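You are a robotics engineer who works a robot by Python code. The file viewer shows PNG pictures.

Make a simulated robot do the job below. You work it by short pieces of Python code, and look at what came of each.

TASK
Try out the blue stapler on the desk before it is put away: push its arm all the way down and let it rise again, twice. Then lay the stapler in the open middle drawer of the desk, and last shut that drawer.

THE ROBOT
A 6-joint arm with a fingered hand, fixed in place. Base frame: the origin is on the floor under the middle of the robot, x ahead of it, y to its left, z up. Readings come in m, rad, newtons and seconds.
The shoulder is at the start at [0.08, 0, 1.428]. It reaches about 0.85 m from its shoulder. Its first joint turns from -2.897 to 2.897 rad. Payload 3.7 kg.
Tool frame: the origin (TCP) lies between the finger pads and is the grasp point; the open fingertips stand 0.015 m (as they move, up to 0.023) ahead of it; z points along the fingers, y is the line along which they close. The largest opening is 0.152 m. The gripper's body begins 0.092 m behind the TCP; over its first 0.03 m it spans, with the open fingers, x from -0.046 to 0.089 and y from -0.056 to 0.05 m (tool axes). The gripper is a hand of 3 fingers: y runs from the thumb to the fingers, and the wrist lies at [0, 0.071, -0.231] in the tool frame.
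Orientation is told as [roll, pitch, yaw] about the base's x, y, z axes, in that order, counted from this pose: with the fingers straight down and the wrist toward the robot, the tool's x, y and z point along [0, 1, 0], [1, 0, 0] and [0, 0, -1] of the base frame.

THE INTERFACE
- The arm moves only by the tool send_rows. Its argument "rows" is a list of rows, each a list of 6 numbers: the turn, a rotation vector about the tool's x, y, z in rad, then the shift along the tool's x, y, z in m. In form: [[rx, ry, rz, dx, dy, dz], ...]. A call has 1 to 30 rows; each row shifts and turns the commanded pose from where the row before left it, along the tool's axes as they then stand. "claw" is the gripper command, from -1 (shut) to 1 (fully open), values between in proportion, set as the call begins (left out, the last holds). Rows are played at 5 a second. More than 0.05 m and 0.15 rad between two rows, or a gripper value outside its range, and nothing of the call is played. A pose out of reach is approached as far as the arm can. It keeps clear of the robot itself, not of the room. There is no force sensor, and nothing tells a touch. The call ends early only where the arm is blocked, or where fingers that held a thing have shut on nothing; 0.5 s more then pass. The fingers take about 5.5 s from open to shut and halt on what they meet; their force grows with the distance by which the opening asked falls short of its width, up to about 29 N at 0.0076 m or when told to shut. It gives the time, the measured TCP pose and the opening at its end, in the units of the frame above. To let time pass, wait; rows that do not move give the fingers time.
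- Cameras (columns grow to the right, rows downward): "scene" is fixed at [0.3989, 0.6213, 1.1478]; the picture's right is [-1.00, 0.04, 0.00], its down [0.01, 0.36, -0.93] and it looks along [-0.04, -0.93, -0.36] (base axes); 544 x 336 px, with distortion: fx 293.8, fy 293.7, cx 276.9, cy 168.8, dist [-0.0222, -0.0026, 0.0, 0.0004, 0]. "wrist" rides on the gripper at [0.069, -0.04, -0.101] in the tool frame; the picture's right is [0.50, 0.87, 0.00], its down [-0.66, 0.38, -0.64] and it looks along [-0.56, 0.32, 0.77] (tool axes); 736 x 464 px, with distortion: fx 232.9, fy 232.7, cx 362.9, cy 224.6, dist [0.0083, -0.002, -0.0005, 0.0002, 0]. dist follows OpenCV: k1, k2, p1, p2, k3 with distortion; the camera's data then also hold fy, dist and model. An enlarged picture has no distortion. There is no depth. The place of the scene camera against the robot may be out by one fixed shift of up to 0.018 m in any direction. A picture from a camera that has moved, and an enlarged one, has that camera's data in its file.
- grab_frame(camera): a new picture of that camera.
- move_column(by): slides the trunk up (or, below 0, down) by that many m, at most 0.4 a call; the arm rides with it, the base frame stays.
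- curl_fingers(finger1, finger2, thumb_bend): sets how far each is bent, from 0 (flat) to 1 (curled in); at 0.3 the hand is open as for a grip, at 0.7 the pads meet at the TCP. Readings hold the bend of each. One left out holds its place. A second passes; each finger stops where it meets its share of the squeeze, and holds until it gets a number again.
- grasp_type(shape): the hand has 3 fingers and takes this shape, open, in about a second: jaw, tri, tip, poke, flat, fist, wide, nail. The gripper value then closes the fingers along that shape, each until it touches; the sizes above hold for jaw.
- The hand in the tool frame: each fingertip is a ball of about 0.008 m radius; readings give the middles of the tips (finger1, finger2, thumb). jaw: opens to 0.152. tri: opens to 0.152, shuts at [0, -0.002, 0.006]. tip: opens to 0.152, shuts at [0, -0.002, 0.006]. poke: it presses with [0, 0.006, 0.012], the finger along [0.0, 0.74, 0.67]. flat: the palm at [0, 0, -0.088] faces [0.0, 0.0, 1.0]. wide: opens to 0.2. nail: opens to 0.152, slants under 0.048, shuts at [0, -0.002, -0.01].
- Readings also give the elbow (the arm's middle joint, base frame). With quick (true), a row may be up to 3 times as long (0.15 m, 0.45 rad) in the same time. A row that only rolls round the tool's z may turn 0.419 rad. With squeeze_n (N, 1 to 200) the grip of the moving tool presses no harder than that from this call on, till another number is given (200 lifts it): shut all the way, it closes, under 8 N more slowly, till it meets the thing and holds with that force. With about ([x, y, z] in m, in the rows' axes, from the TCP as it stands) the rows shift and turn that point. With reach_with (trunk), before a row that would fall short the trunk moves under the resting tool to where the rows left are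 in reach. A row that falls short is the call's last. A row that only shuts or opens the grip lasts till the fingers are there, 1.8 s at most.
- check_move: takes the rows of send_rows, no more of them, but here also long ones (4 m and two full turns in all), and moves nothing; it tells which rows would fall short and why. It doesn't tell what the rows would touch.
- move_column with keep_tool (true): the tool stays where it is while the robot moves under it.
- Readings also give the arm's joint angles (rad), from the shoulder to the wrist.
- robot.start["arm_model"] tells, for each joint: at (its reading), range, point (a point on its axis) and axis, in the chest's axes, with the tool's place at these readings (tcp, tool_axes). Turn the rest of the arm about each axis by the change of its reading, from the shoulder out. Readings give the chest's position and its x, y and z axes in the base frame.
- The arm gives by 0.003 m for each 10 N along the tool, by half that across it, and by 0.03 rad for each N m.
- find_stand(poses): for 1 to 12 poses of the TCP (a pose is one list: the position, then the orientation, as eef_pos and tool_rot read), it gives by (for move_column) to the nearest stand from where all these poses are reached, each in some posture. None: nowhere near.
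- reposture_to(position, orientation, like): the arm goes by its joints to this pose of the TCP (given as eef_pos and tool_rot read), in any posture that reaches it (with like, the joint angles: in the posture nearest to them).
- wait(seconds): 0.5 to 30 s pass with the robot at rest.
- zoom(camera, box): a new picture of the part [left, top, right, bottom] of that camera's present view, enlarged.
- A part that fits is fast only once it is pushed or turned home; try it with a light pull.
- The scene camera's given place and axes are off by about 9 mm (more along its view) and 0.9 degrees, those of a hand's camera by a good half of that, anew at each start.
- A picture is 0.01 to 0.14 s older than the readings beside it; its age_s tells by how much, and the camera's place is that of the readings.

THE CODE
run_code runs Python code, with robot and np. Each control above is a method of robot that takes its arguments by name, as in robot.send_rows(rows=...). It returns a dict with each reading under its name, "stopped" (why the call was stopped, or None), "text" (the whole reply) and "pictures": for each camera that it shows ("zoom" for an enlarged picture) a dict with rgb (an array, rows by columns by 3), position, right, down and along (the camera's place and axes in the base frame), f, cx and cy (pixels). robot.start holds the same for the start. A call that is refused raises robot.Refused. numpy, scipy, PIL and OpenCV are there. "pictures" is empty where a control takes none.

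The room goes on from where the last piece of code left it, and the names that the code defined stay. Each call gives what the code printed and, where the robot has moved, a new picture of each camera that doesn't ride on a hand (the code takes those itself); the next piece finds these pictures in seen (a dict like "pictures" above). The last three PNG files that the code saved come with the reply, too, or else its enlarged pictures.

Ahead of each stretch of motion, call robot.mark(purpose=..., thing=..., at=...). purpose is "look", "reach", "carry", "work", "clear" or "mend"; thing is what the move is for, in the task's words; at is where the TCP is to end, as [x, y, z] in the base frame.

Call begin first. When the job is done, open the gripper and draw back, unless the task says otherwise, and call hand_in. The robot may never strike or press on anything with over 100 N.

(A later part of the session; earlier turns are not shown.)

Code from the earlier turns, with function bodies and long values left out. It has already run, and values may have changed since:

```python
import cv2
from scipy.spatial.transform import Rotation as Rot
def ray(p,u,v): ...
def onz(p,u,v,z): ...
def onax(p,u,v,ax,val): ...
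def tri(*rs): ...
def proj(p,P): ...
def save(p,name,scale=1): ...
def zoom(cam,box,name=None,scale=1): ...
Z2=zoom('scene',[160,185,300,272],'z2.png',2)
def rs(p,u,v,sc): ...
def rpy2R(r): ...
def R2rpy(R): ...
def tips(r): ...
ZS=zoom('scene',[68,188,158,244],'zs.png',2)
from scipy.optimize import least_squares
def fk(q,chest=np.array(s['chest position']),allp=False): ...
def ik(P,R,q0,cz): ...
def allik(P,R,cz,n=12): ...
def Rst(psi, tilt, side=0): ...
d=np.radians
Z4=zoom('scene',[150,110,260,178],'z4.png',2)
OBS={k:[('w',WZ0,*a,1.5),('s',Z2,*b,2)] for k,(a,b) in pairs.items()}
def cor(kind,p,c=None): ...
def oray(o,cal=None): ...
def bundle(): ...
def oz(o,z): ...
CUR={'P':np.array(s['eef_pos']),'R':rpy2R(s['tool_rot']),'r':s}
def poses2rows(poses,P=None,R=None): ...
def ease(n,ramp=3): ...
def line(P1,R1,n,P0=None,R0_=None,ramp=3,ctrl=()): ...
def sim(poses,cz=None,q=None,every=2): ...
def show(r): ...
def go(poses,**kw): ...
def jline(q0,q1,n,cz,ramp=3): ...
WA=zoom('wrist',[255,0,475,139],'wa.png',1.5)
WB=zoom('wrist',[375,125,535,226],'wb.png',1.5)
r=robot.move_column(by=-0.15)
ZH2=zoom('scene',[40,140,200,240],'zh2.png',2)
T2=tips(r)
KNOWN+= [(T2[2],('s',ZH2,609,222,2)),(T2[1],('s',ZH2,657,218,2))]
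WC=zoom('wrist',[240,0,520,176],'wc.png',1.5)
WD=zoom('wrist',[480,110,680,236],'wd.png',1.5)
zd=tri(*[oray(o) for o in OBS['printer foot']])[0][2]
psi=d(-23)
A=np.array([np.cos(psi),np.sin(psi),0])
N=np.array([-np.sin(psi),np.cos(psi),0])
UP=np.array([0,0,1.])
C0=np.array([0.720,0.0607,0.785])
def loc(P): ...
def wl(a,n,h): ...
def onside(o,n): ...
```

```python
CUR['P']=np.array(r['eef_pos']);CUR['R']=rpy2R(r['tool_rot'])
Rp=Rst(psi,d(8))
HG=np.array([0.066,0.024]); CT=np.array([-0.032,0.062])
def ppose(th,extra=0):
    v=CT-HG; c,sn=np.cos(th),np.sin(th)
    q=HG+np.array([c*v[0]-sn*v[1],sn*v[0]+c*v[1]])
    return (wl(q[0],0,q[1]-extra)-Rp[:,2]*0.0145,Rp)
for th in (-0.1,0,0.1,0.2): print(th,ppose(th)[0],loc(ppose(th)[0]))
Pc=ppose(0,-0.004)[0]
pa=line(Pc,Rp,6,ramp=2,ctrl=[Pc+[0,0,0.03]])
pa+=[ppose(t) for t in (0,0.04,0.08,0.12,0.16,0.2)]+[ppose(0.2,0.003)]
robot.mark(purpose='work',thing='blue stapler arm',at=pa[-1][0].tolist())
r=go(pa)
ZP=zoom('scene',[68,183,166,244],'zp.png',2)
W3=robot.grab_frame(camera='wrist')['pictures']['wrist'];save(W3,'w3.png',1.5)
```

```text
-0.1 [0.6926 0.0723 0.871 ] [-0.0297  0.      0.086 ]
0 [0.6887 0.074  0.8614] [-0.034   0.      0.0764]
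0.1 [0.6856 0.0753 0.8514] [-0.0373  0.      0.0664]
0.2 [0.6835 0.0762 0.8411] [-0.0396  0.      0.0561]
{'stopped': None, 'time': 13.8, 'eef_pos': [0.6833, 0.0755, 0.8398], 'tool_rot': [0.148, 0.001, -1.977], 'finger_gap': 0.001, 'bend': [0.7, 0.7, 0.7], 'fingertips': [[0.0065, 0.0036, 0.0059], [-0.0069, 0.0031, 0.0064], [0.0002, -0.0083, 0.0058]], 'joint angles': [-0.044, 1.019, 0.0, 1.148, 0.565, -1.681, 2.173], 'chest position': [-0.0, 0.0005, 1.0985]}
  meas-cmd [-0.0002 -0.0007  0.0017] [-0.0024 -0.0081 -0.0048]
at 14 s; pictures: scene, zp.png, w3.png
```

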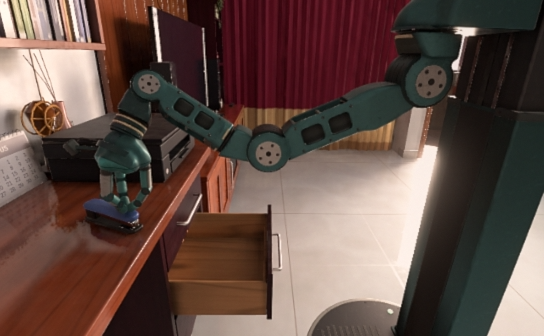

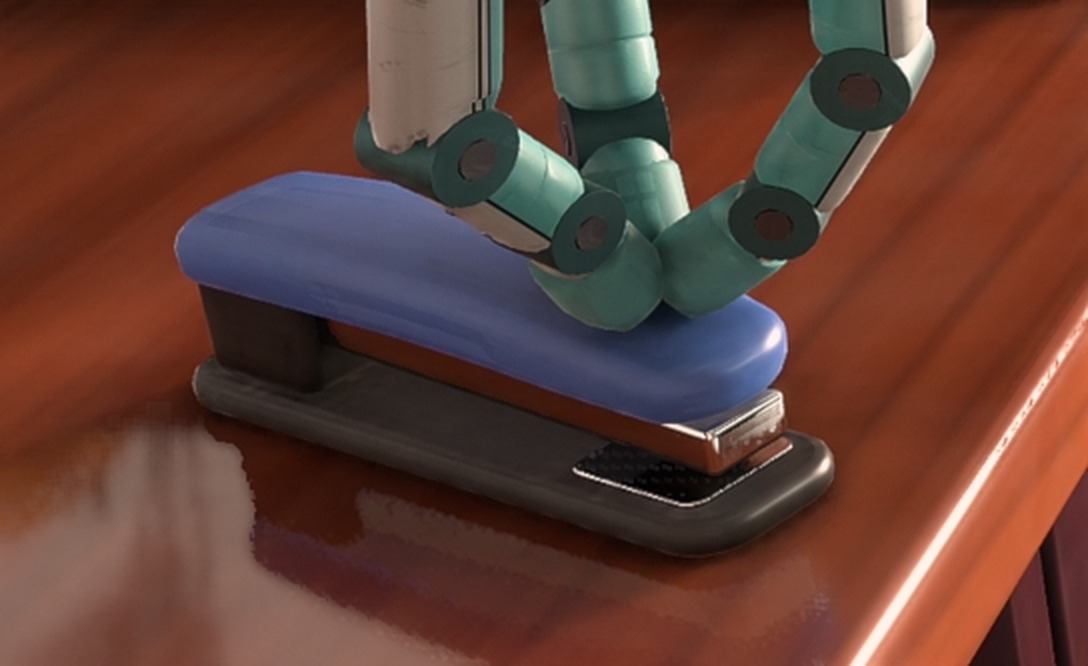

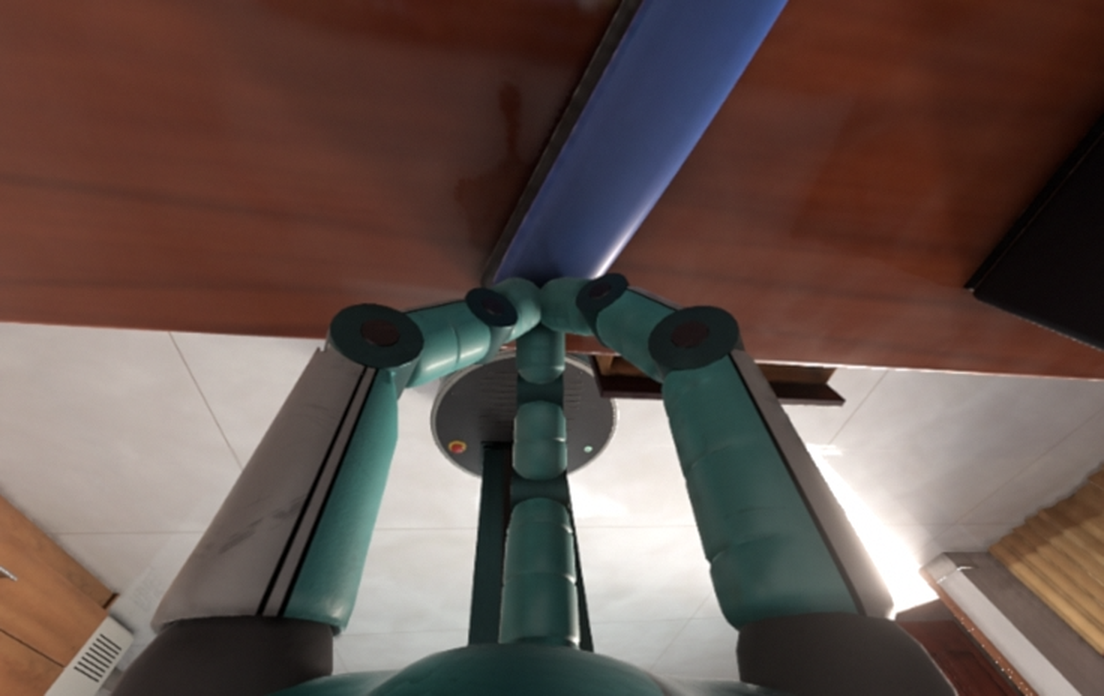

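```python
print(onside(('s',ZP,715,474,2),.008),onside(('s',ZP,786,432,2),-.008))
r=go([ppose(0.22,0.005),ppose(0.22,0.009)])
ZP2=zoom('scene',[68,183,166,244],'zp2.png',2)
```

```text
[-0.0539  0.008   0.0124] [-0.0558 -0.008   0.0132]
{'stopped': None, 'time': 14.6, 'eef_pos': [0.6828, 0.0775, 0.8382], 'tool_rot': [0.156, 0.009, -1.975], 'finger_gap': 0.0008, 'bend': [0.71, 0.71, 0.71], 'fingertips': [[0.0051, 0.0032, 0.0036], [-0.0045, 0.0032, 0.0052], [-0.0003, -0.0064, 0.005]], 'joint angles': [-0.045, 1.011, 0.0, 1.152, 0.565, -1.67, 2.168], 'chest position': [-0.002, 0.0, 1.0983]}
  meas-cmd [-0.0004  0.0012  0.0081] [ 0.0019 -0.0186 -0.0029]
at 15 s; pictures: scene, zp2.png
```

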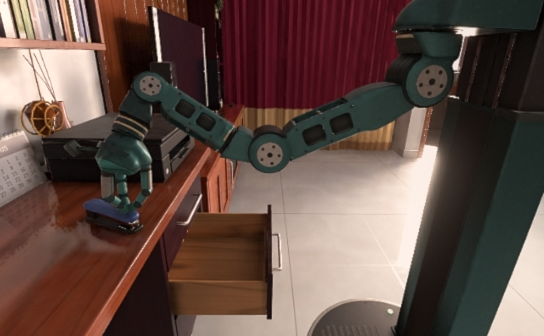

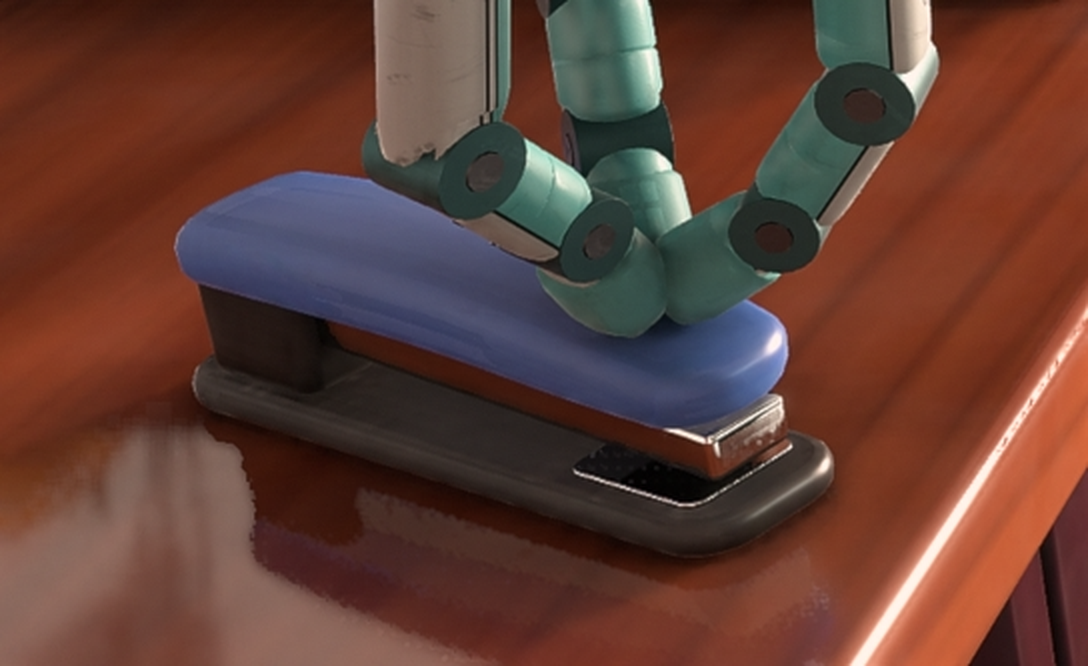

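```python
NB=[108,208,152,235]
ZN0=zoom('scene',NB,'zn0.png',2)
r=go([ppose(0.22,0.012),ppose(0.22,0.015)])
ZN1=zoom('scene',NB,'zn1.png',2)
ZP3=zoom('scene',[68,183,166,244],'zp3.png',2)
```

```text
{'stopped': None, 'time': 15.3, 'eef_pos': [0.6827, 0.0774, 0.8382], 'tool_rot': [0.155, 0.015, -1.972], 'finger_gap': 0.0001, 'bend': [0.71, 0.71, 0.71], 'fingertips': [[0.0049, 0.0033, 0.0053], [-0.0045, 0.0032, 0.0052], [-0.0003, -0.0064, 0.005]], 'joint angles': [-0.042, 1.009, 0.0, 1.147, 0.571, -1.663, 2.161], 'chest position': [-0.0049, -0.0004, 1.0984]}
  meas-cmd [-0.0005  0.0011  0.0141] [ 0.0078 -0.02    0.0001]
at 15 s; pictures: scene, zn0.png, zn1.png, zp3.png
```

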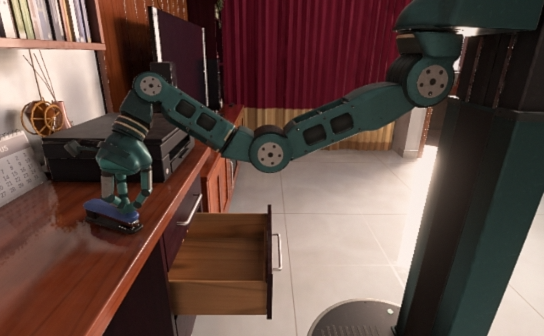

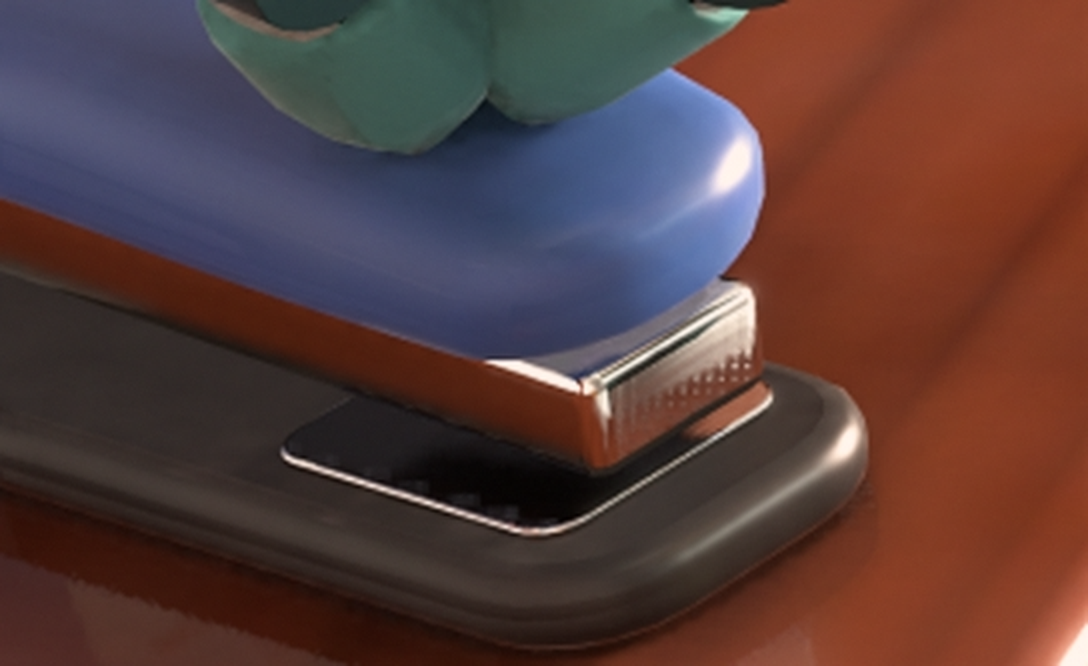

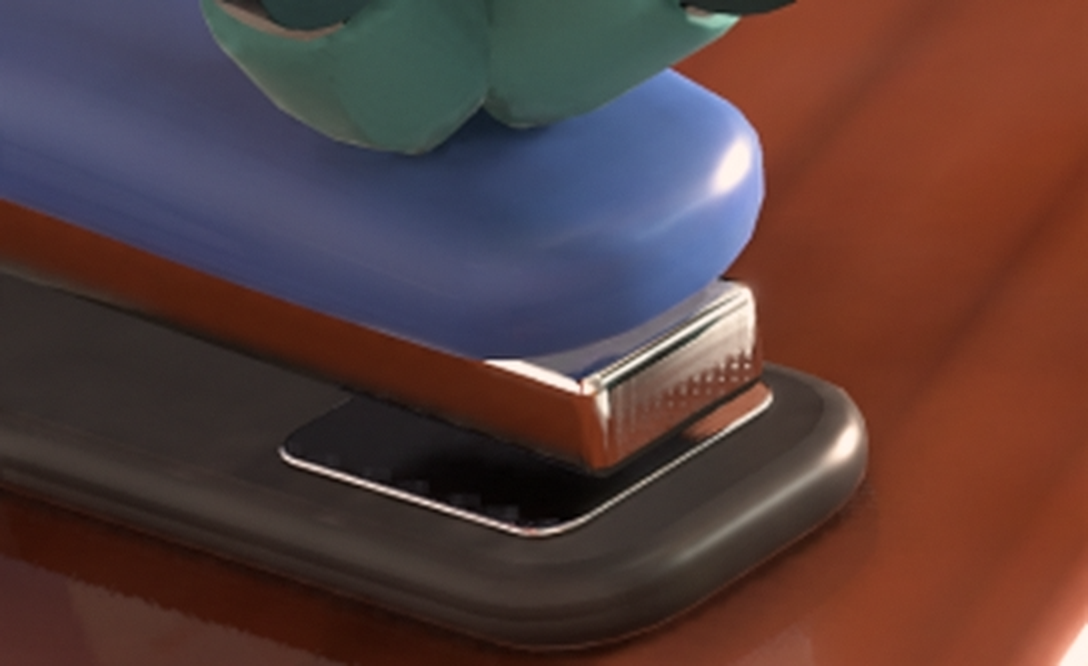

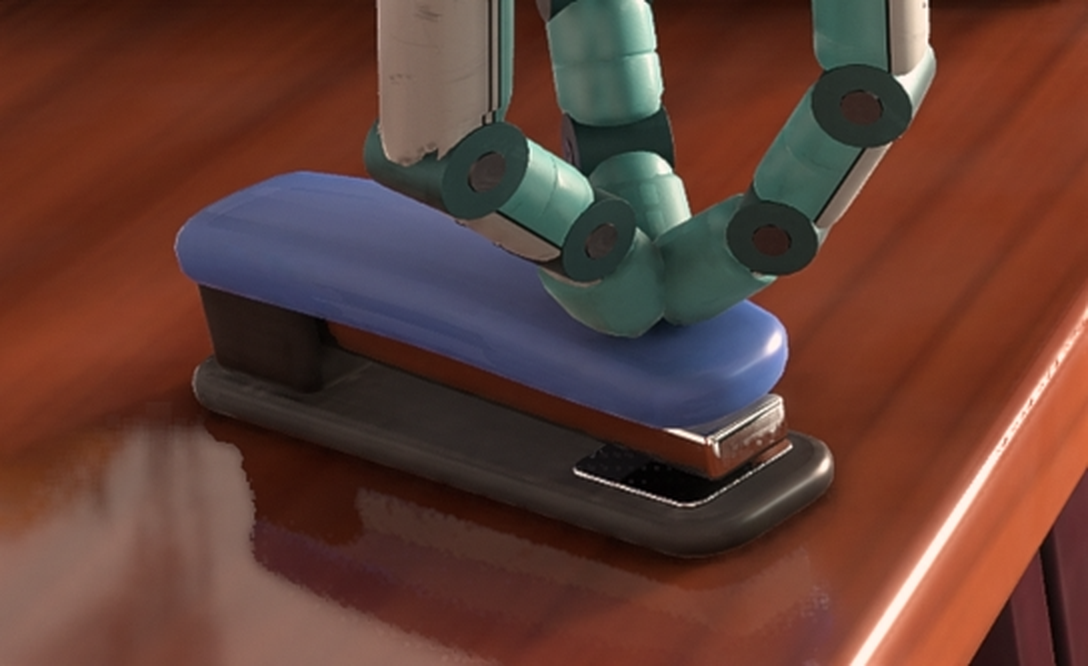

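```python
def shift(a,b,box):
    l,t,rr,bb=[v//2 for v in box]
    g=lambda p: cv2.cvtColor(p['rgb'],cv2.COLOR_RGB2GRAY)[t:bb,l:rr].astype(np.float32)
    M=np.eye(2,3,dtype=np.float32)
    return cv2.findTransformECC(g(a),g(b),M,cv2.MOTION_TRANSLATION)[1][:,2]
print('nose',shift(ZN0,ZN1,(560,150,790,400)),'base',shift(ZN0,ZN1,(400,500,880,660)))
pa=[ppose(0.22,0.006),ppose(0.2),ppose(0.13),ppose(0.06),ppose(0,-0.001),ppose(0,-0.007)]
robot.mark(purpose='work',thing='blue stapler arm',at=pa[-1][0].tolist())
r=go(pa)
ZU=zoom('scene',[68,188,158,244],'zu.png',2)
print('vs start',shift(ZS,ZU,(700,280,860,380)),shift(ZS,ZU,(600,400,920,560)))
ZU2=zoom('scene',[68,170,166,231],'zu2.png',2)
```

```text
nose [-0.1292  0.1847] base [-0.1937  0.1767]
{'stopped': None, 'time': 17.0, 'eef_pos': [0.6886, 0.0736, 0.8671], 'tool_rot': [0.14, 0.004, -1.973], 'finger_gap': 0.0018, 'bend': [0.7, 0.7, 0.69], 'fingertips': [[0.0075, 0.0043, 0.0062], [-0.0071, 0.0037, 0.006], [0.0004, -0.0092, 0.0048]], 'joint angles': [-0.037, 1.086, 0.0, 1.108, 0.574, -1.71, 2.187], 'chest position': [0.0, 0.0003, 1.0984]}
  meas-cmd [-0.0001 -0.0004 -0.0013] [ 0.0035 -0.0019 -0.0008]
vs start [-0.0789  0.2231] [-0.3161  0.0526]
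at 17 s; pictures: scene, zu.png, zu2.png
```

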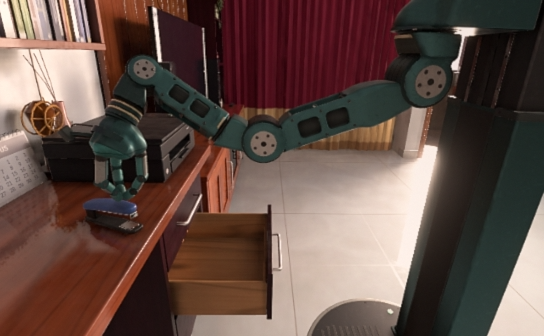

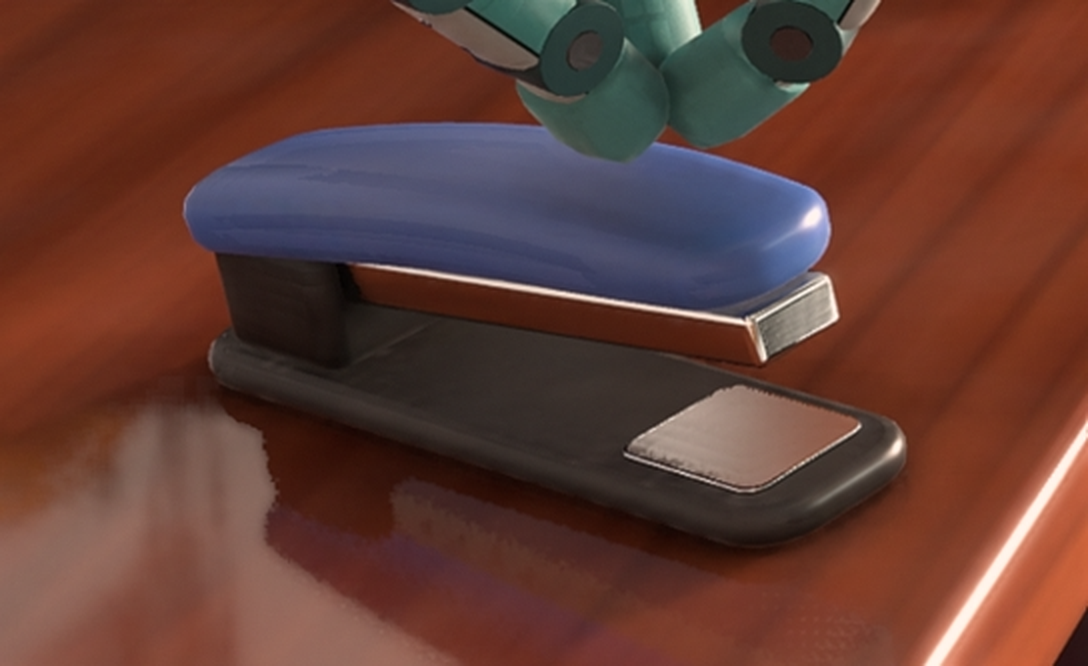

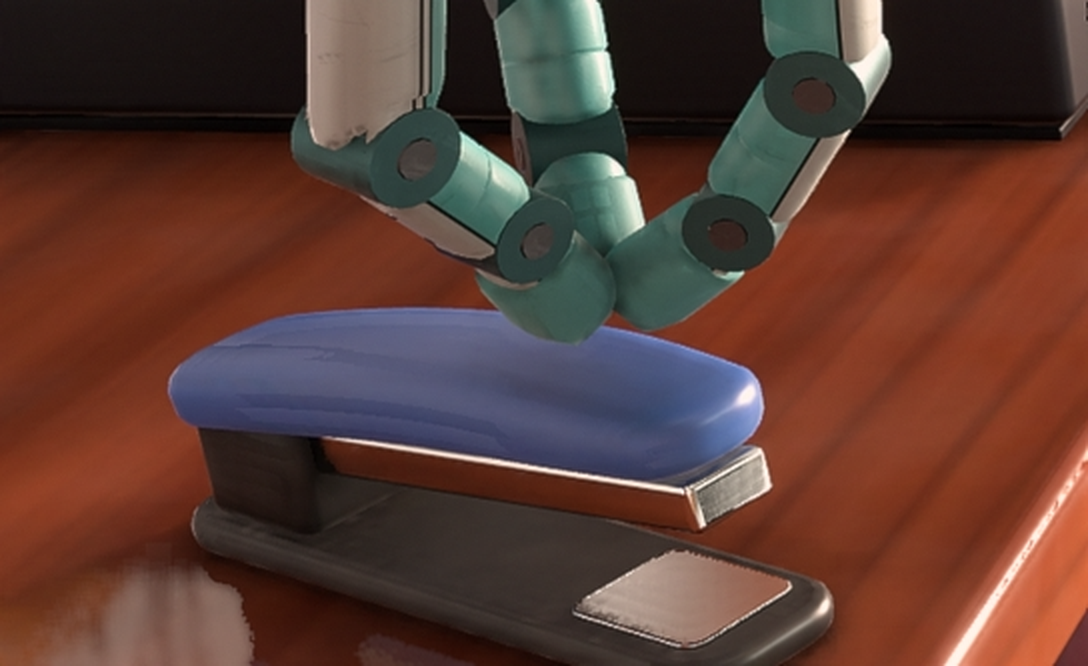

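```python
pa=[ppose(0,-0.002),ppose(0.04),ppose(0.1),ppose(0.16),ppose(0.2,0.002),ppose(0.2,0.007),ppose(0.2,0.011),ppose(0.2,0.014)]
robot.mark(purpose='work',thing='blue stapler arm',at=pa[-1][0].tolist())
r=go(pa)
ZN2=zoom('scene',NB,'zn2.png',2)
print('nose',shift(ZN0,ZN2,(560,150,790,400)),'base',shift(ZN0,ZN2,(400,500,880,660)))
```

```text
{'stopped': None, 'time': 19.1, 'eef_pos': [0.6845, 0.0768, 0.8371], 'tool_rot': [0.153, 0.013, -1.973], 'finger_gap': 0.0028, 'bend': [0.71, 0.71, 0.7], 'fingertips': [[0.0052, 0.003, 0.0041], [-0.0054, 0.0033, 0.0043], [0.0001, -0.0062, 0.0056]], 'joint angles': [-0.042, 1.011, 0.0, 1.145, 0.572, -1.665, 2.161], 'chest position': [-0.003, -0.0005, 1.0997]}
  meas-cmd [0.001  0.0006 0.01  ] [ 0.0067 -0.0174 -0.0009]
nose [-0.4554  0.0918] base [-0.5064  0.1575]
at 19 s; pictures: scene, zn2.png
```

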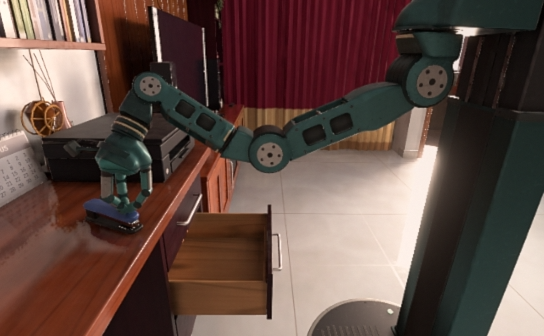

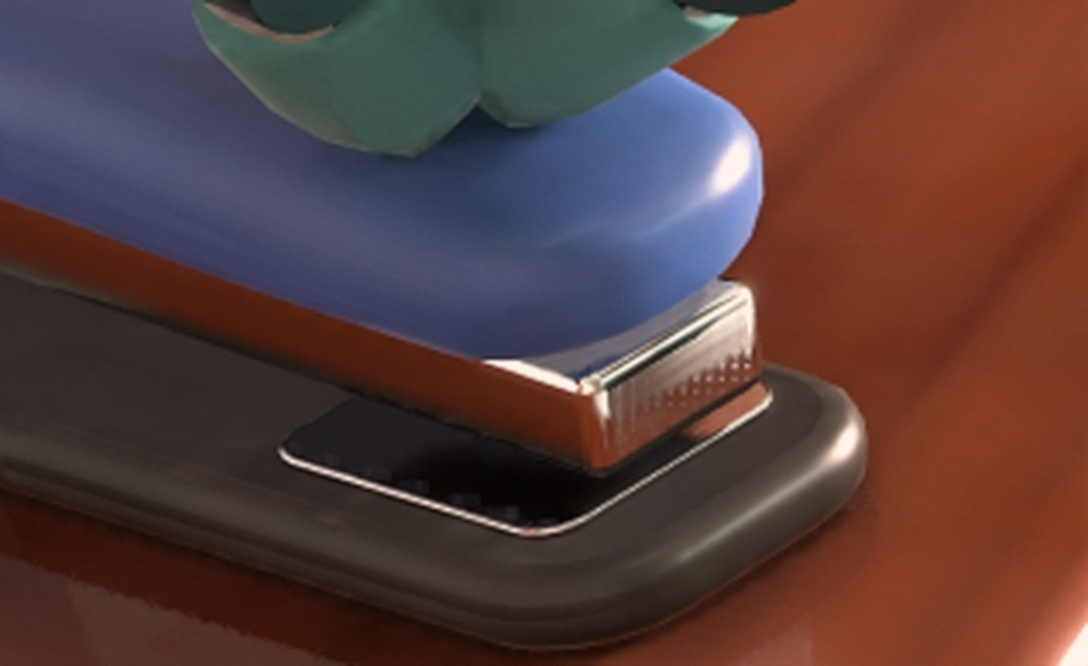

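```python
pa=[ppose(0.2,0.008),ppose(0.19),ppose(0.11),ppose(0.03),ppose(0,-0.006),(wl(-0.031,0,0.092),Rp),(wl(-0.026,-0.001,0.096),Rp)]
robot.mark(purpose='work',thing='blue stapler arm',at=pa[-1][0].tolist())
r=go(pa)
ZU=zoom('scene',[68,188,158,244],'zu.png',2)
print('vs start',shift(ZS,ZU,(700,280,860,380)),shift(ZS,ZU,(600,400,920,560)))
Pgr=wl(0.012,-0.009,0.040)
Pab=wl(0.005,-0.009,0.090)
pa=line(Pab,Rp,14,ramp=1)
pb=line(Pgr,Rp,6,P0=Pab,ramp=2)
sim(pa+pb)
print(robot.check_move(rows=poses2rows(pa+pb))['text'])
```

```text
{'stopped': None, 'time': 20.9, 'eef_pos': [0.6944, 0.0691, 0.8806], 'tool_rot': [0.14, 0.004, -1.974], 'finger_gap': 0.0001, 'bend': [0.71, 0.71, 0.7], 'fingertips': [[0.0054, 0.0029, 0.0066], [-0.0048, 0.003, 0.0058], [-0.0007, -0.0062, 0.0053]], 'joint angles': [-0.03, 1.134, 0.0, 1.052, 0.578, -1.709, 2.176], 'chest position': [0.0007, 0.0003, 1.0992]}
  meas-cmd [-0.0013 -0.0008 -0.0004] [ 0.0035 -0.0019 -0.0018]
vs start [-0.2343  0.2497] [-0.4409  0.0816]
0 [0.697 0.069 0.881] [-0.03  1.14  0.    1.04  0.58 -1.7   2.17] err 0.0000 el [0.41 0.01 0.99] wr [0.64 0.02 1.11]
2 [0.701 0.066 0.88 ] [-0.03  1.15  0.    1.01  0.58 -1.69  2.16] err 0.0000 el [0.41 0.01 0.99] wr [0.64 0.01 1.11]
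4 [0.705 0.063 0.879] [-0.02  1.16  0.    0.98  0.58 -1.68  2.14] err 0.0000 el [0.41 0.01 1.  ] wr [0.65 0.01 1.11]
6 [0.708 0.06  0.878] [-0.02  1.17  0.    0.94  0.58 -1.66  2.13] err 0.0000 el [0.41 0.   1.  ] wr [0.65 0.01 1.11]
8 [0.712 0.057 0.877] [-0.01  1.19  0.    0.91  0.58 -1.64  2.11] err 0.0000 el [0.41 0.   1.  ] wr [0.65 0.   1.11]
10 [0.716 0.055 0.876] [-0.01  1.2   0.    0.87  0.58 -1.63  2.1 ] err 0.0000 el [0.41 0.   1.01] wr [0.66 0.   1.1 ]
12 [0.719 0.052 0.875] [-0.    1.22  0.    0.83  0.58 -1.61  2.08] err 0.0000 el [ 0.41 -0.    1.01] wr [ 0.66 -0.    1.1 ]
14 [0.722 0.05  0.87 ] [ 0.    1.22  0.    0.8   0.58 -1.59  2.06] err 0.0000 el [ 0.41 -0.    1.02] wr [ 0.66 -0.    1.1 ]
16 [0.724 0.049 0.85 ] [ 0.    1.2   0.    0.77  0.58 -1.54  2.03] err 0.0000 el [ 0.41 -0.    1.01] wr [ 0.67 -0.    1.08]
18 [0.727 0.048 0.83 ] [ 0.01  1.19  0.    0.72  0.59 -1.49  2.  ] err 0.0000 el [ 0.41 -0.    1.01] wr [ 0.67 -0.    1.06]
19 [0.728 0.048 0.825] [ 0.01  1.19  0.    0.7   0.59 -1.48  1.99] err 0.0000 el [ 0.41 -0.    1.  ] wr [ 0.67 -0.    1.05]
every row is in reach
fingertips at the last pose, as now bent (base frame): [[0.731, 0.042, 0.819], [0.722, 0.046, 0.818], [0.73, 0.052, 0.818]]
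at 21 s; pictures: scene, zu.png
```

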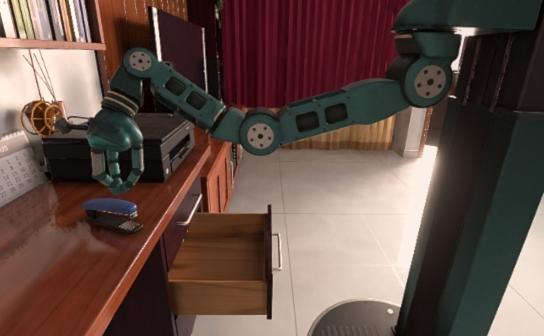

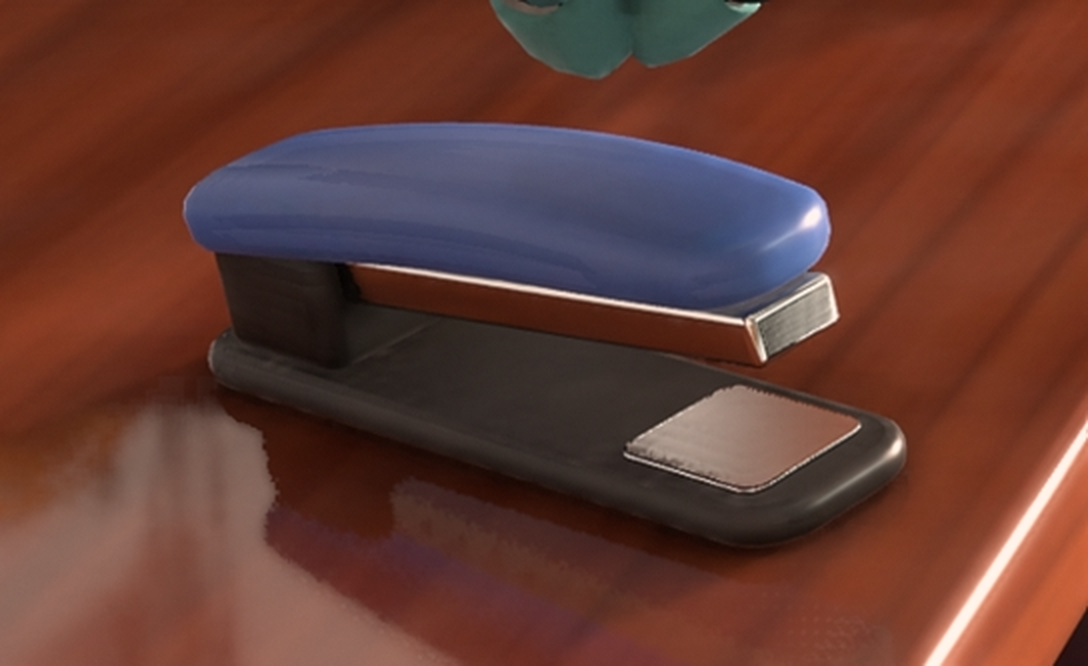

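```python
Pgr=wl(0.013,-0.008,0.040)
robot.mark(purpose='reach',thing='blue stapler',at=Pgr.tolist())
Pab=wl(0.007,-0.008,0.087)
r=go(line(Pab,Rp,14,ramp=1),claw=0.25)
print([loc(t) for t in tips(r)])
if r['finger_gap']>0.08:
    r=go(line(Pgr,Rp,5,ramp=2))
    print([loc(t) for t in tips(r)])
ZG=zoom('scene',[50,165,180,246],'zg.png',2)
W4=robot.grab_frame(camera='wrist')['pictures']['wrist'];save(W4,'w4.png',1.5)
```

```text
{'stopped': None, 'time': 24.0, 'eef_pos': [0.7235, 0.0505, 0.8705], 'tool_rot': [0.14, 0.004, -1.974], 'finger_gap': 0.0965, 'bend': [0.45, 0.45, 0.45], 'fingertips': [[0.0492, 0.0278, 0.0063], [-0.0487, 0.029, 0.006], [0.0002, -0.0559, 0.0066]], 'joint angles': [0.005, 1.232, 0.0, 0.782, 0.586, -1.58, 2.056], 'chest position': [0.0007, 0.0004, 1.0992]}
  meas-cmd [ 0.0002 -0.0001 -0.0015] [ 0.0035 -0.0019 -0.0018]
[array([ 0.0568, -0.0359,  0.086 ]), array([-0.0402, -0.0369,  0.0726]), array([0.0084, 0.0479, 0.0792])]
{'stopped': None, 'time': 25.5, 'eef_pos': [0.729, 0.0481, 0.8239], 'tool_rot': [0.142, 0.004, -1.974], 'finger_gap': 0.0965, 'bend': [0.45, 0.45, 0.45], 'fingertips': [[0.0492, 0.0278, 0.0063], [-0.0487, 0.029, 0.006], [0.0002, -0.0559, 0.0066]], 'joint angles': [0.007, 1.194, 0.0, 0.682, 0.59, -1.466, 1.979], 'chest position': [0.0007, 0.0003, 1.0993]}
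  meas-cmd [ 0.0002 -0.0002 -0.0011] [ 0.0028 -0.0038 -0.0018]
[array([ 0.0628, -0.036 ,  0.0395]), array([-0.0342, -0.0369,  0.026 ]), array([0.0144, 0.0478, 0.0326])]
at 25 s; pictures: scene, zg.png, w4.png
```

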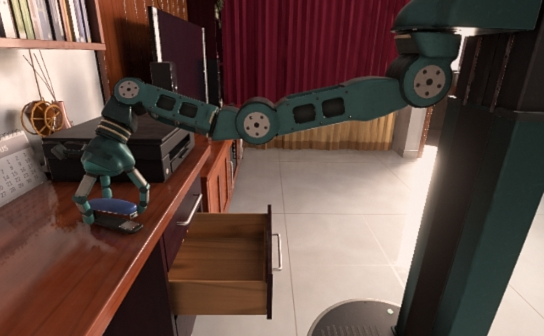

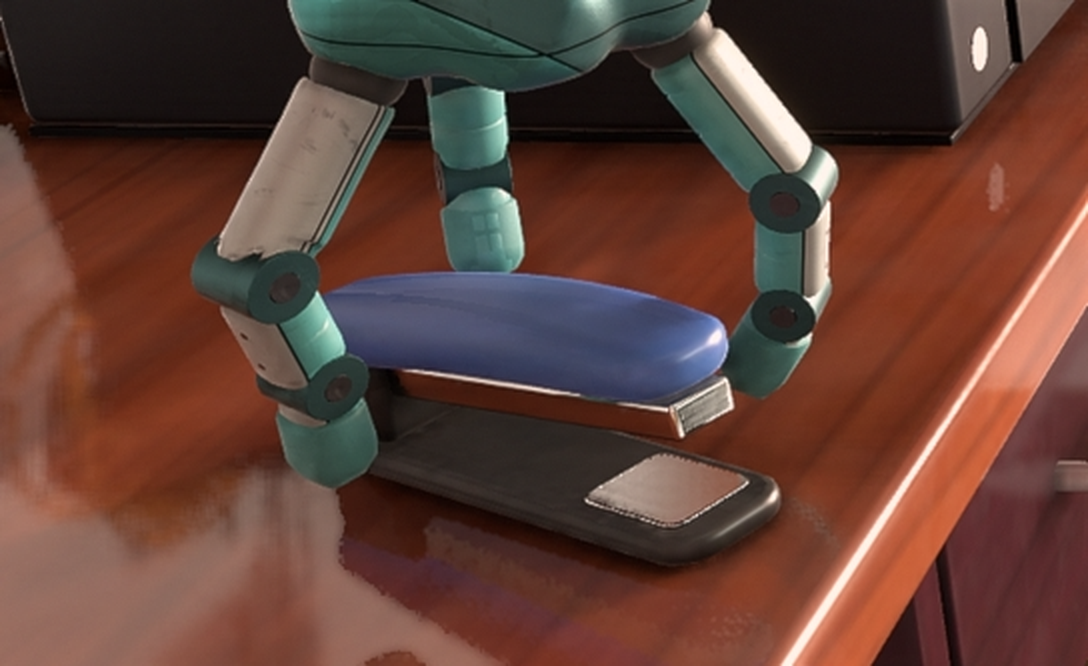

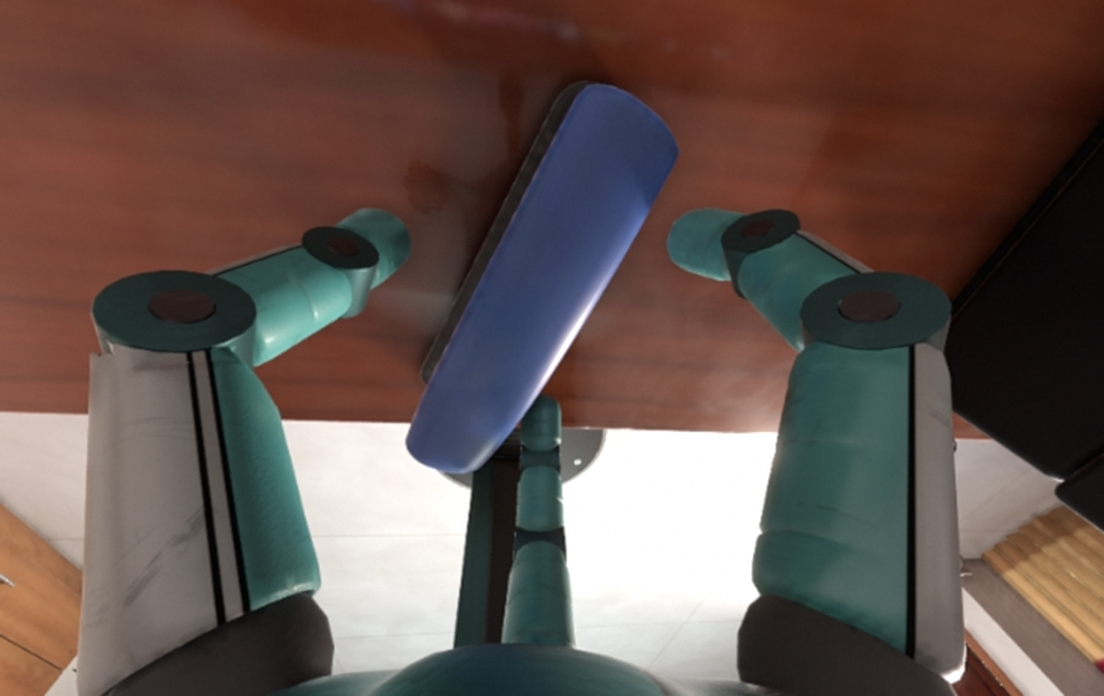

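```python
r=go([(CUR['P'],CUR['R'])]*3,claw=-1,squeeze_n=15)
print([loc(t) for t in tips(r)])
ZG=zoom('scene',[50,165,180,246],'zg.png',2)
W5=robot.grab_frame(camera='wrist')['pictures']['wrist'];save(W5,'w5.png',1.5)
```

```text
{'stopped': None, 'time': 29.9, 'eef_pos': [0.729, 0.0485, 0.8236], 'tool_rot': [0.142, 0.002, -1.974], 'finger_gap': 0.0366, 'bend': [0.62, 0.7, 0.59], 'fingertips': [[0.0216, 0.0131, 0.0044], [-0.0092, 0.0048, 0.0017], [-0.0002, -0.0271, 0.0052]], 'joint angles': [0.007, 1.192, 0.0, 0.688, 0.588, -1.468, 1.981], 'chest position': [0.001, 0.0004, 1.0992]}
  meas-cmd [ 0.0002  0.0002 -0.0014] [ 0.0009 -0.003  -0.0018]
[array([ 0.035 , -0.0209,  0.0373]), array([ 0.0042, -0.0125,  0.0356]), array([0.0136, 0.0194, 0.0335])]
at 30 s; pictures: scene, zg.png, w5.png
```

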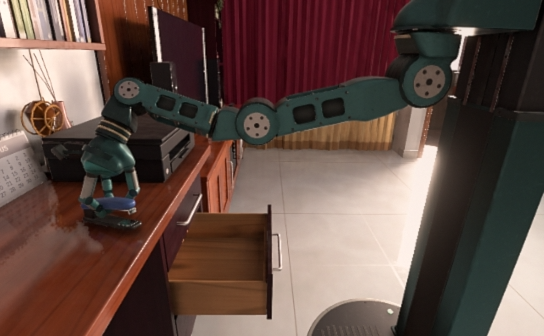

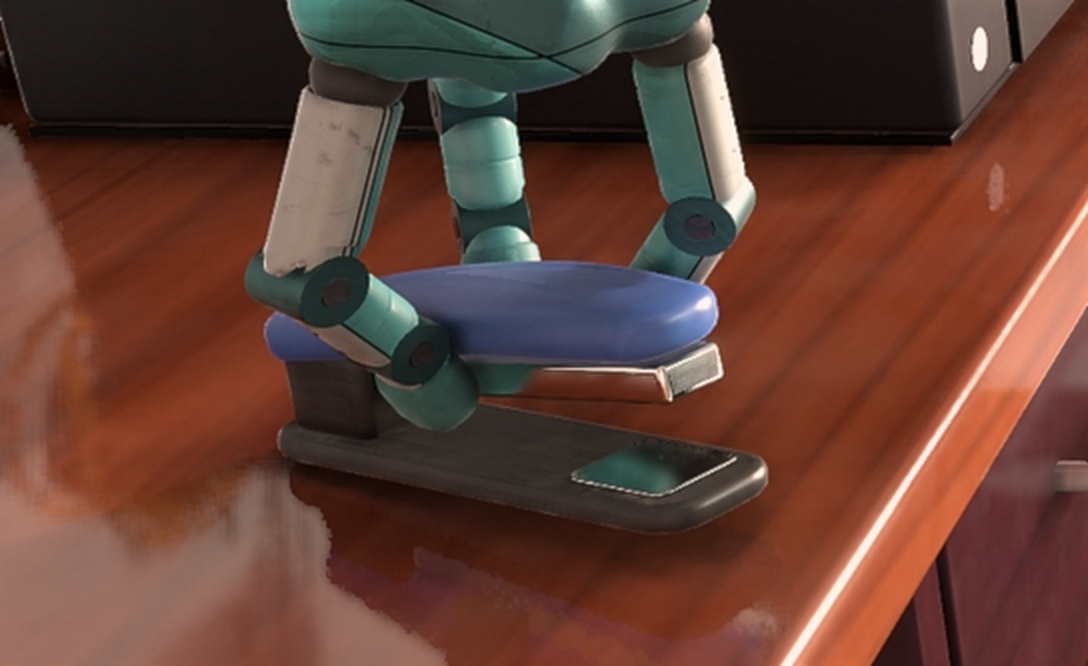

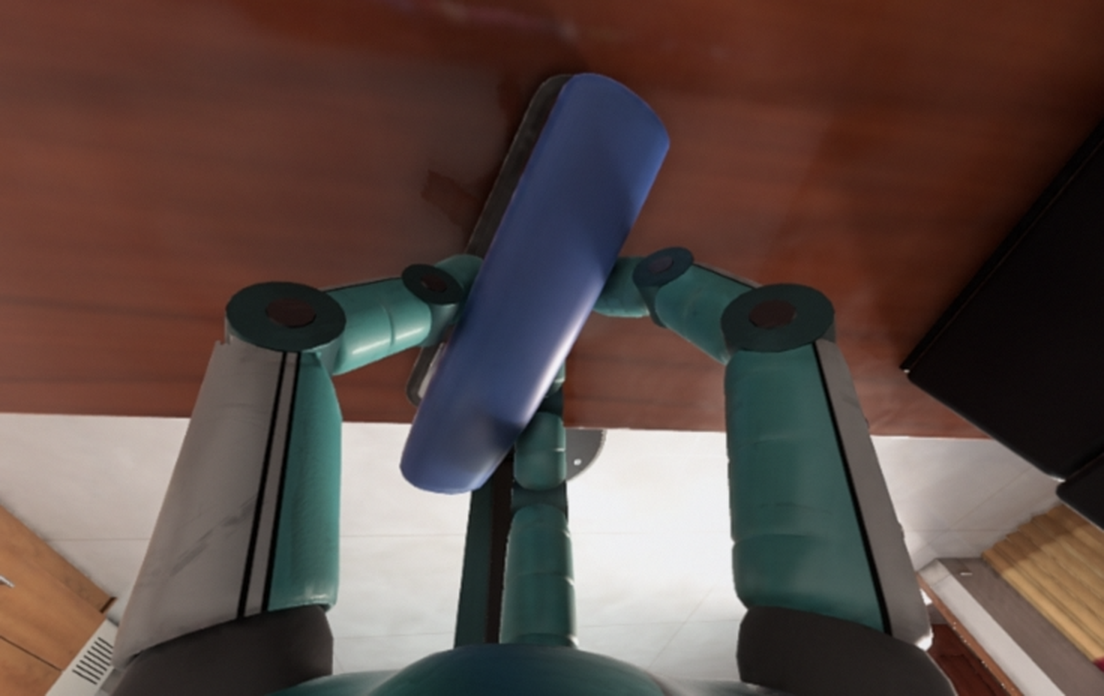

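```python
robot.mark(purpose='carry',thing='blue stapler',at=[0.50,-0.31,0.41])
r=go(line(CUR['P']+[-0.008,-0.003,0.03],Rp,4,ramp=2,ctrl=[CUR['P']+[0,0,0.02]]))
print([loc(t) for t in tips(r)])
ZL=zoom('scene',[62,170,160,231],'zl.png',2)
W6=robot.grab_frame(camera='wrist')['pictures']['wrist'];save(W6,'w6.png',1.5)
rL=r
```

```text
{'stopped': None, 'time': 31.2, 'eef_pos': [0.7199, 0.0461, 0.8527], 'tool_rot': [0.14, 0.002, -1.974], 'finger_gap': 0.0369, 'bend': [0.62, 0.7, 0.59], 'fingertips': [[0.0216, 0.0131, 0.0044], [-0.01, 0.0066, 0.003], [-0.0001, -0.026, 0.0045]], 'joint angles': [0.014, 1.192, 0.0, 0.81, 0.59, -1.574, 2.044], 'chest position': [0.001, 0.0003, 1.0992]}
  meas-cmd [-0.0009  0.0008 -0.0023] [ 0.0017 -0.0011 -0.0018]
[array([ 0.0276, -0.0266,  0.0663]), array([-0.0039, -0.0201,  0.0633]), array([0.0062, 0.0125, 0.0633])]
at 31 s; pictures: scene, zl.png, w6.png
```

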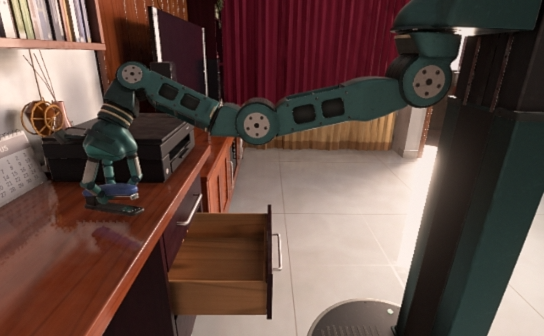

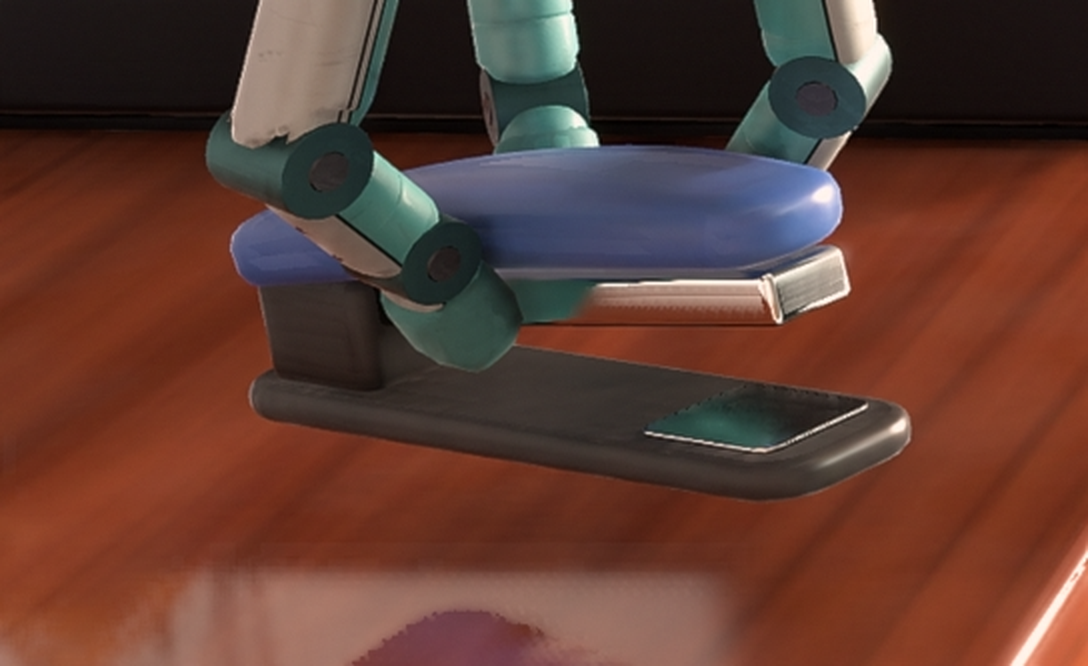

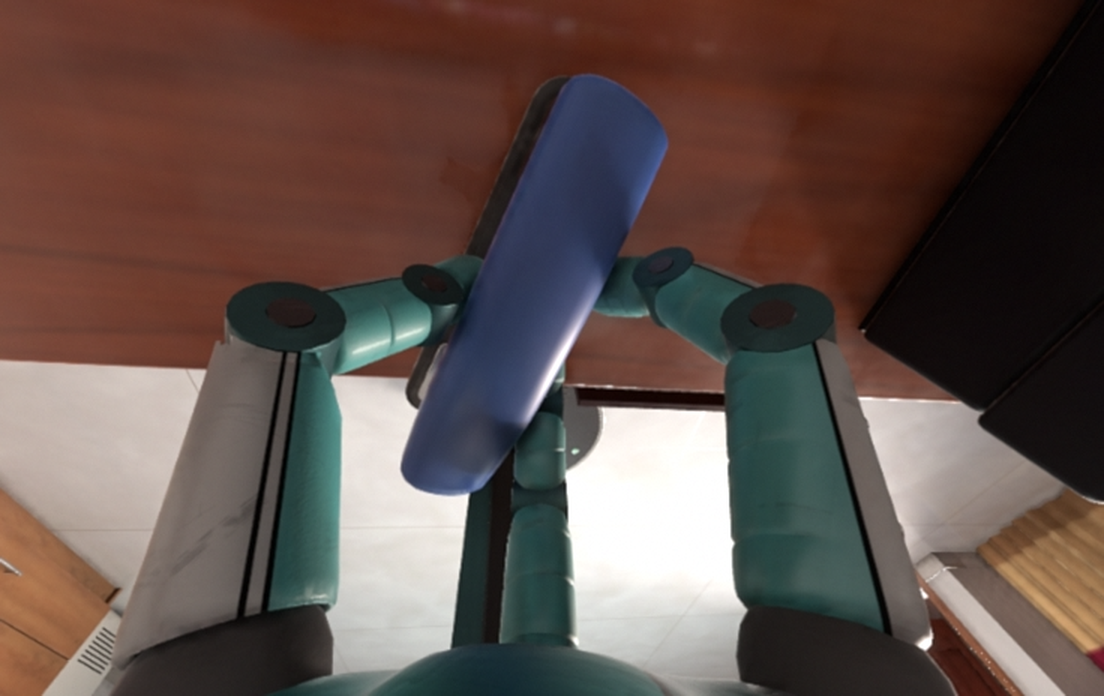

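```python
B0=np.c_[A,N,UP]
mp=[((761,365),.008,(779,324)),((750,318),.008,(767,280)),((840,320),-.008,(851,291)),((830,275),-.008,(841,248)),
((625,455),.0125,(646,433)),((750,493),.0125,(765,451)),((863,427),-.0125,(868,405)),((737,385),-.0125,(752,383)),
((335,368),.014,(373,390)),((235,335),.014,(275,370)),((208,355),.016,(249,395)),((907,450),-.014,(912,428))]
M=[(onside(('s',ZS,*a,2),n),('s',ZL,*b,2)) for a,n,b in mp]
for a,h,b in [((678,152),.037,(667,140)),((593,84),.037,(583,74)),((406,441),.055,(401,467)),((470,471),.055,(470,492)),((421,372),.005,(406,392)),((567,88),.005,(545,80))]:
    M.append((loc(oz(('w',W4,*a,1.5),0.785+h)),('w',W6,*b,1.5)))
def fitpose(M,x0):
    def f(x):
        Rr=B0@Rot.from_rotvec(x[3:]).as_matrix(); out=[]
        for m,o in M:
            oo,dd=oray(o); out+=list(np.cross(C0+x[:3]+Rr@m-oo,dd))
        return np.array(out)*1000
    o=least_squares(f,x0,loss='soft_l1');print('rms mm',np.sqrt((o.fun**2).mean()),o.x[:3],np.degrees(o.x[3:]))
    return C0+o.x[:3],B0@Rot.from_rotvec(o.x[3:]).as_matrix()
Ps,Rs=fitpose(M,np.zeros(6))
Rt=rpy2R(rL['tool_rot']);Pt=np.array(rL['eef_pos'])
R_in=Rs.T@Rt; P_in=Rs.T@(Pt-Ps); print('tool in stapler frame',P_in,R_in)
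def Bz(p): return Rot.from_euler('z',p).as_matrix()
print('printer top',onax(cor('s',Z4),(125+.5)/2,(290+.5)/2,1,-0.165))
for ps in (-45,-60,-75):
  for cz in (1.099,1.0,0.95):
    for zz in (0.85,0.55,0.41):
        q,e=ik(np.array([0.505,-0.31,zz]),Bz(d(ps))@R_in,np.array(rL['joint angles']),cz);print(ps,cz,zz,q.round(2),round(e,4))
```

```text
rms mm 0.6011041209632181 [-0.0084  0.003   0.038 ] [3.8787 4.7994 1.7336]
tool in stapler frame [ 0.0115 -0.0112  0.0316] [[ 0.9747 -0.0346  0.2208]
 [-0.0195 -0.9973 -0.0702]
 [ 0.2227  0.0642 -0.9728]]
printer top [ 0.6812 -0.165   0.9155]
-45 1.099 0.85 [ 0.73  0.82  0.    1.61  0.7  -2.01  2.04] 0.0168
-45 1.099 0.55 [ 0.73  0.54  0.    0.99  0.64 -1.31  1.48] 0.0
-45 1.099 0.41 [ 0.72  0.67  0.    0.24  0.9  -0.8   0.97] 0.0439
-45 1.0 0.85 [ 0.73  1.06  0.    1.46  0.76 -2.01  2.13] 0.0573
-45 1.0 0.55 [ 0.73  0.54  0.    1.36  0.61 -1.62  1.7 ] 0.0
-45 1.0 0.41 [ 0.73  0.6   0.    0.73  0.68 -1.15  1.34] 0.0
-45 0.95 0.85 [ 0.73  1.23  0.    1.28  0.77 -2.01  2.15] 0.0708
-45 0.95 0.55 [ 0.73  0.59  0.    1.48  0.62 -1.75  1.79] 0.0
-45 0.95 0.41 [ 0.73  0.53  0.    1.04  0.63 -1.34  1.5 ] 0.0
-60 1.099 0.85 [ 0.69  0.81  0.    1.7   0.56 -1.99  2.24] 0.0
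-60 1.099 0.55 [ 0.69  0.5   0.    1.07  0.55 -1.17  1.76] 0.0
-60 1.099 0.41 [ 0.69  0.66  0.    0.24  0.94 -0.62  1.16] 0.0373
-60 1.0 0.85 [ 0.7   1.03  0.    1.56  0.6  -2.01  2.32] 0.0393
-60 1.0 0.55 [ 0.69  0.51  0.    1.42  0.51 -1.49  1.95] 0.0
-60 1.0 0.41 [ 0.69  0.54  0.    0.83  0.61 -1.01  1.64] 0.0
-60 0.95 0.85 [ 0.7   1.18  0.    1.42  0.62 -2.01  2.34] 0.0548
-60 0.95 0.55 [ 0.69  0.56  0.    1.54  0.51 -1.63  2.02] 0.0
-60 0.95 0.41 [ 0.69  0.49  0.    1.11  0.55 -1.2   1.78] 0.0
-75 1.099 0.85 [ 0.65  0.8   0.    1.73  0.38 -1.92  2.42] 0.0
-75 1.099 0.55 [ 0.65  0.47  0.    1.11  0.41 -1.04  2.07] 0.0
-75 1.099 0.41 [ 0.65  0.66  0.    0.24  0.92 -0.45  1.42] 0.034
-75 1.0 0.85 [ 0.65  1.02  0.    1.62  0.4  -2.01  2.48] 0.0259
-75 1.0 0.55 [ 0.65  0.49  0.    1.45  0.36 -1.38  2.21] 0.0
-75 1.0 0.41 [ 0.65  0.51  0.    0.88  0.47 -0.87  1.97] 0.0
-75 0.95 0.85 [ 0.65  1.17  0.    1.49  0.42 -2.01  2.5 ] 0.0427
-75 0.95 0.55 [ 0.65  0.54  0.    1.56  0.35 -1.53  2.27] 0.0
-75 0.95 0.41 [ 0.65  0.47  0.    1.15  0.4  -1.08  2.08] 0.0
at 31 s; pictures: none, as the robot has not moved
```

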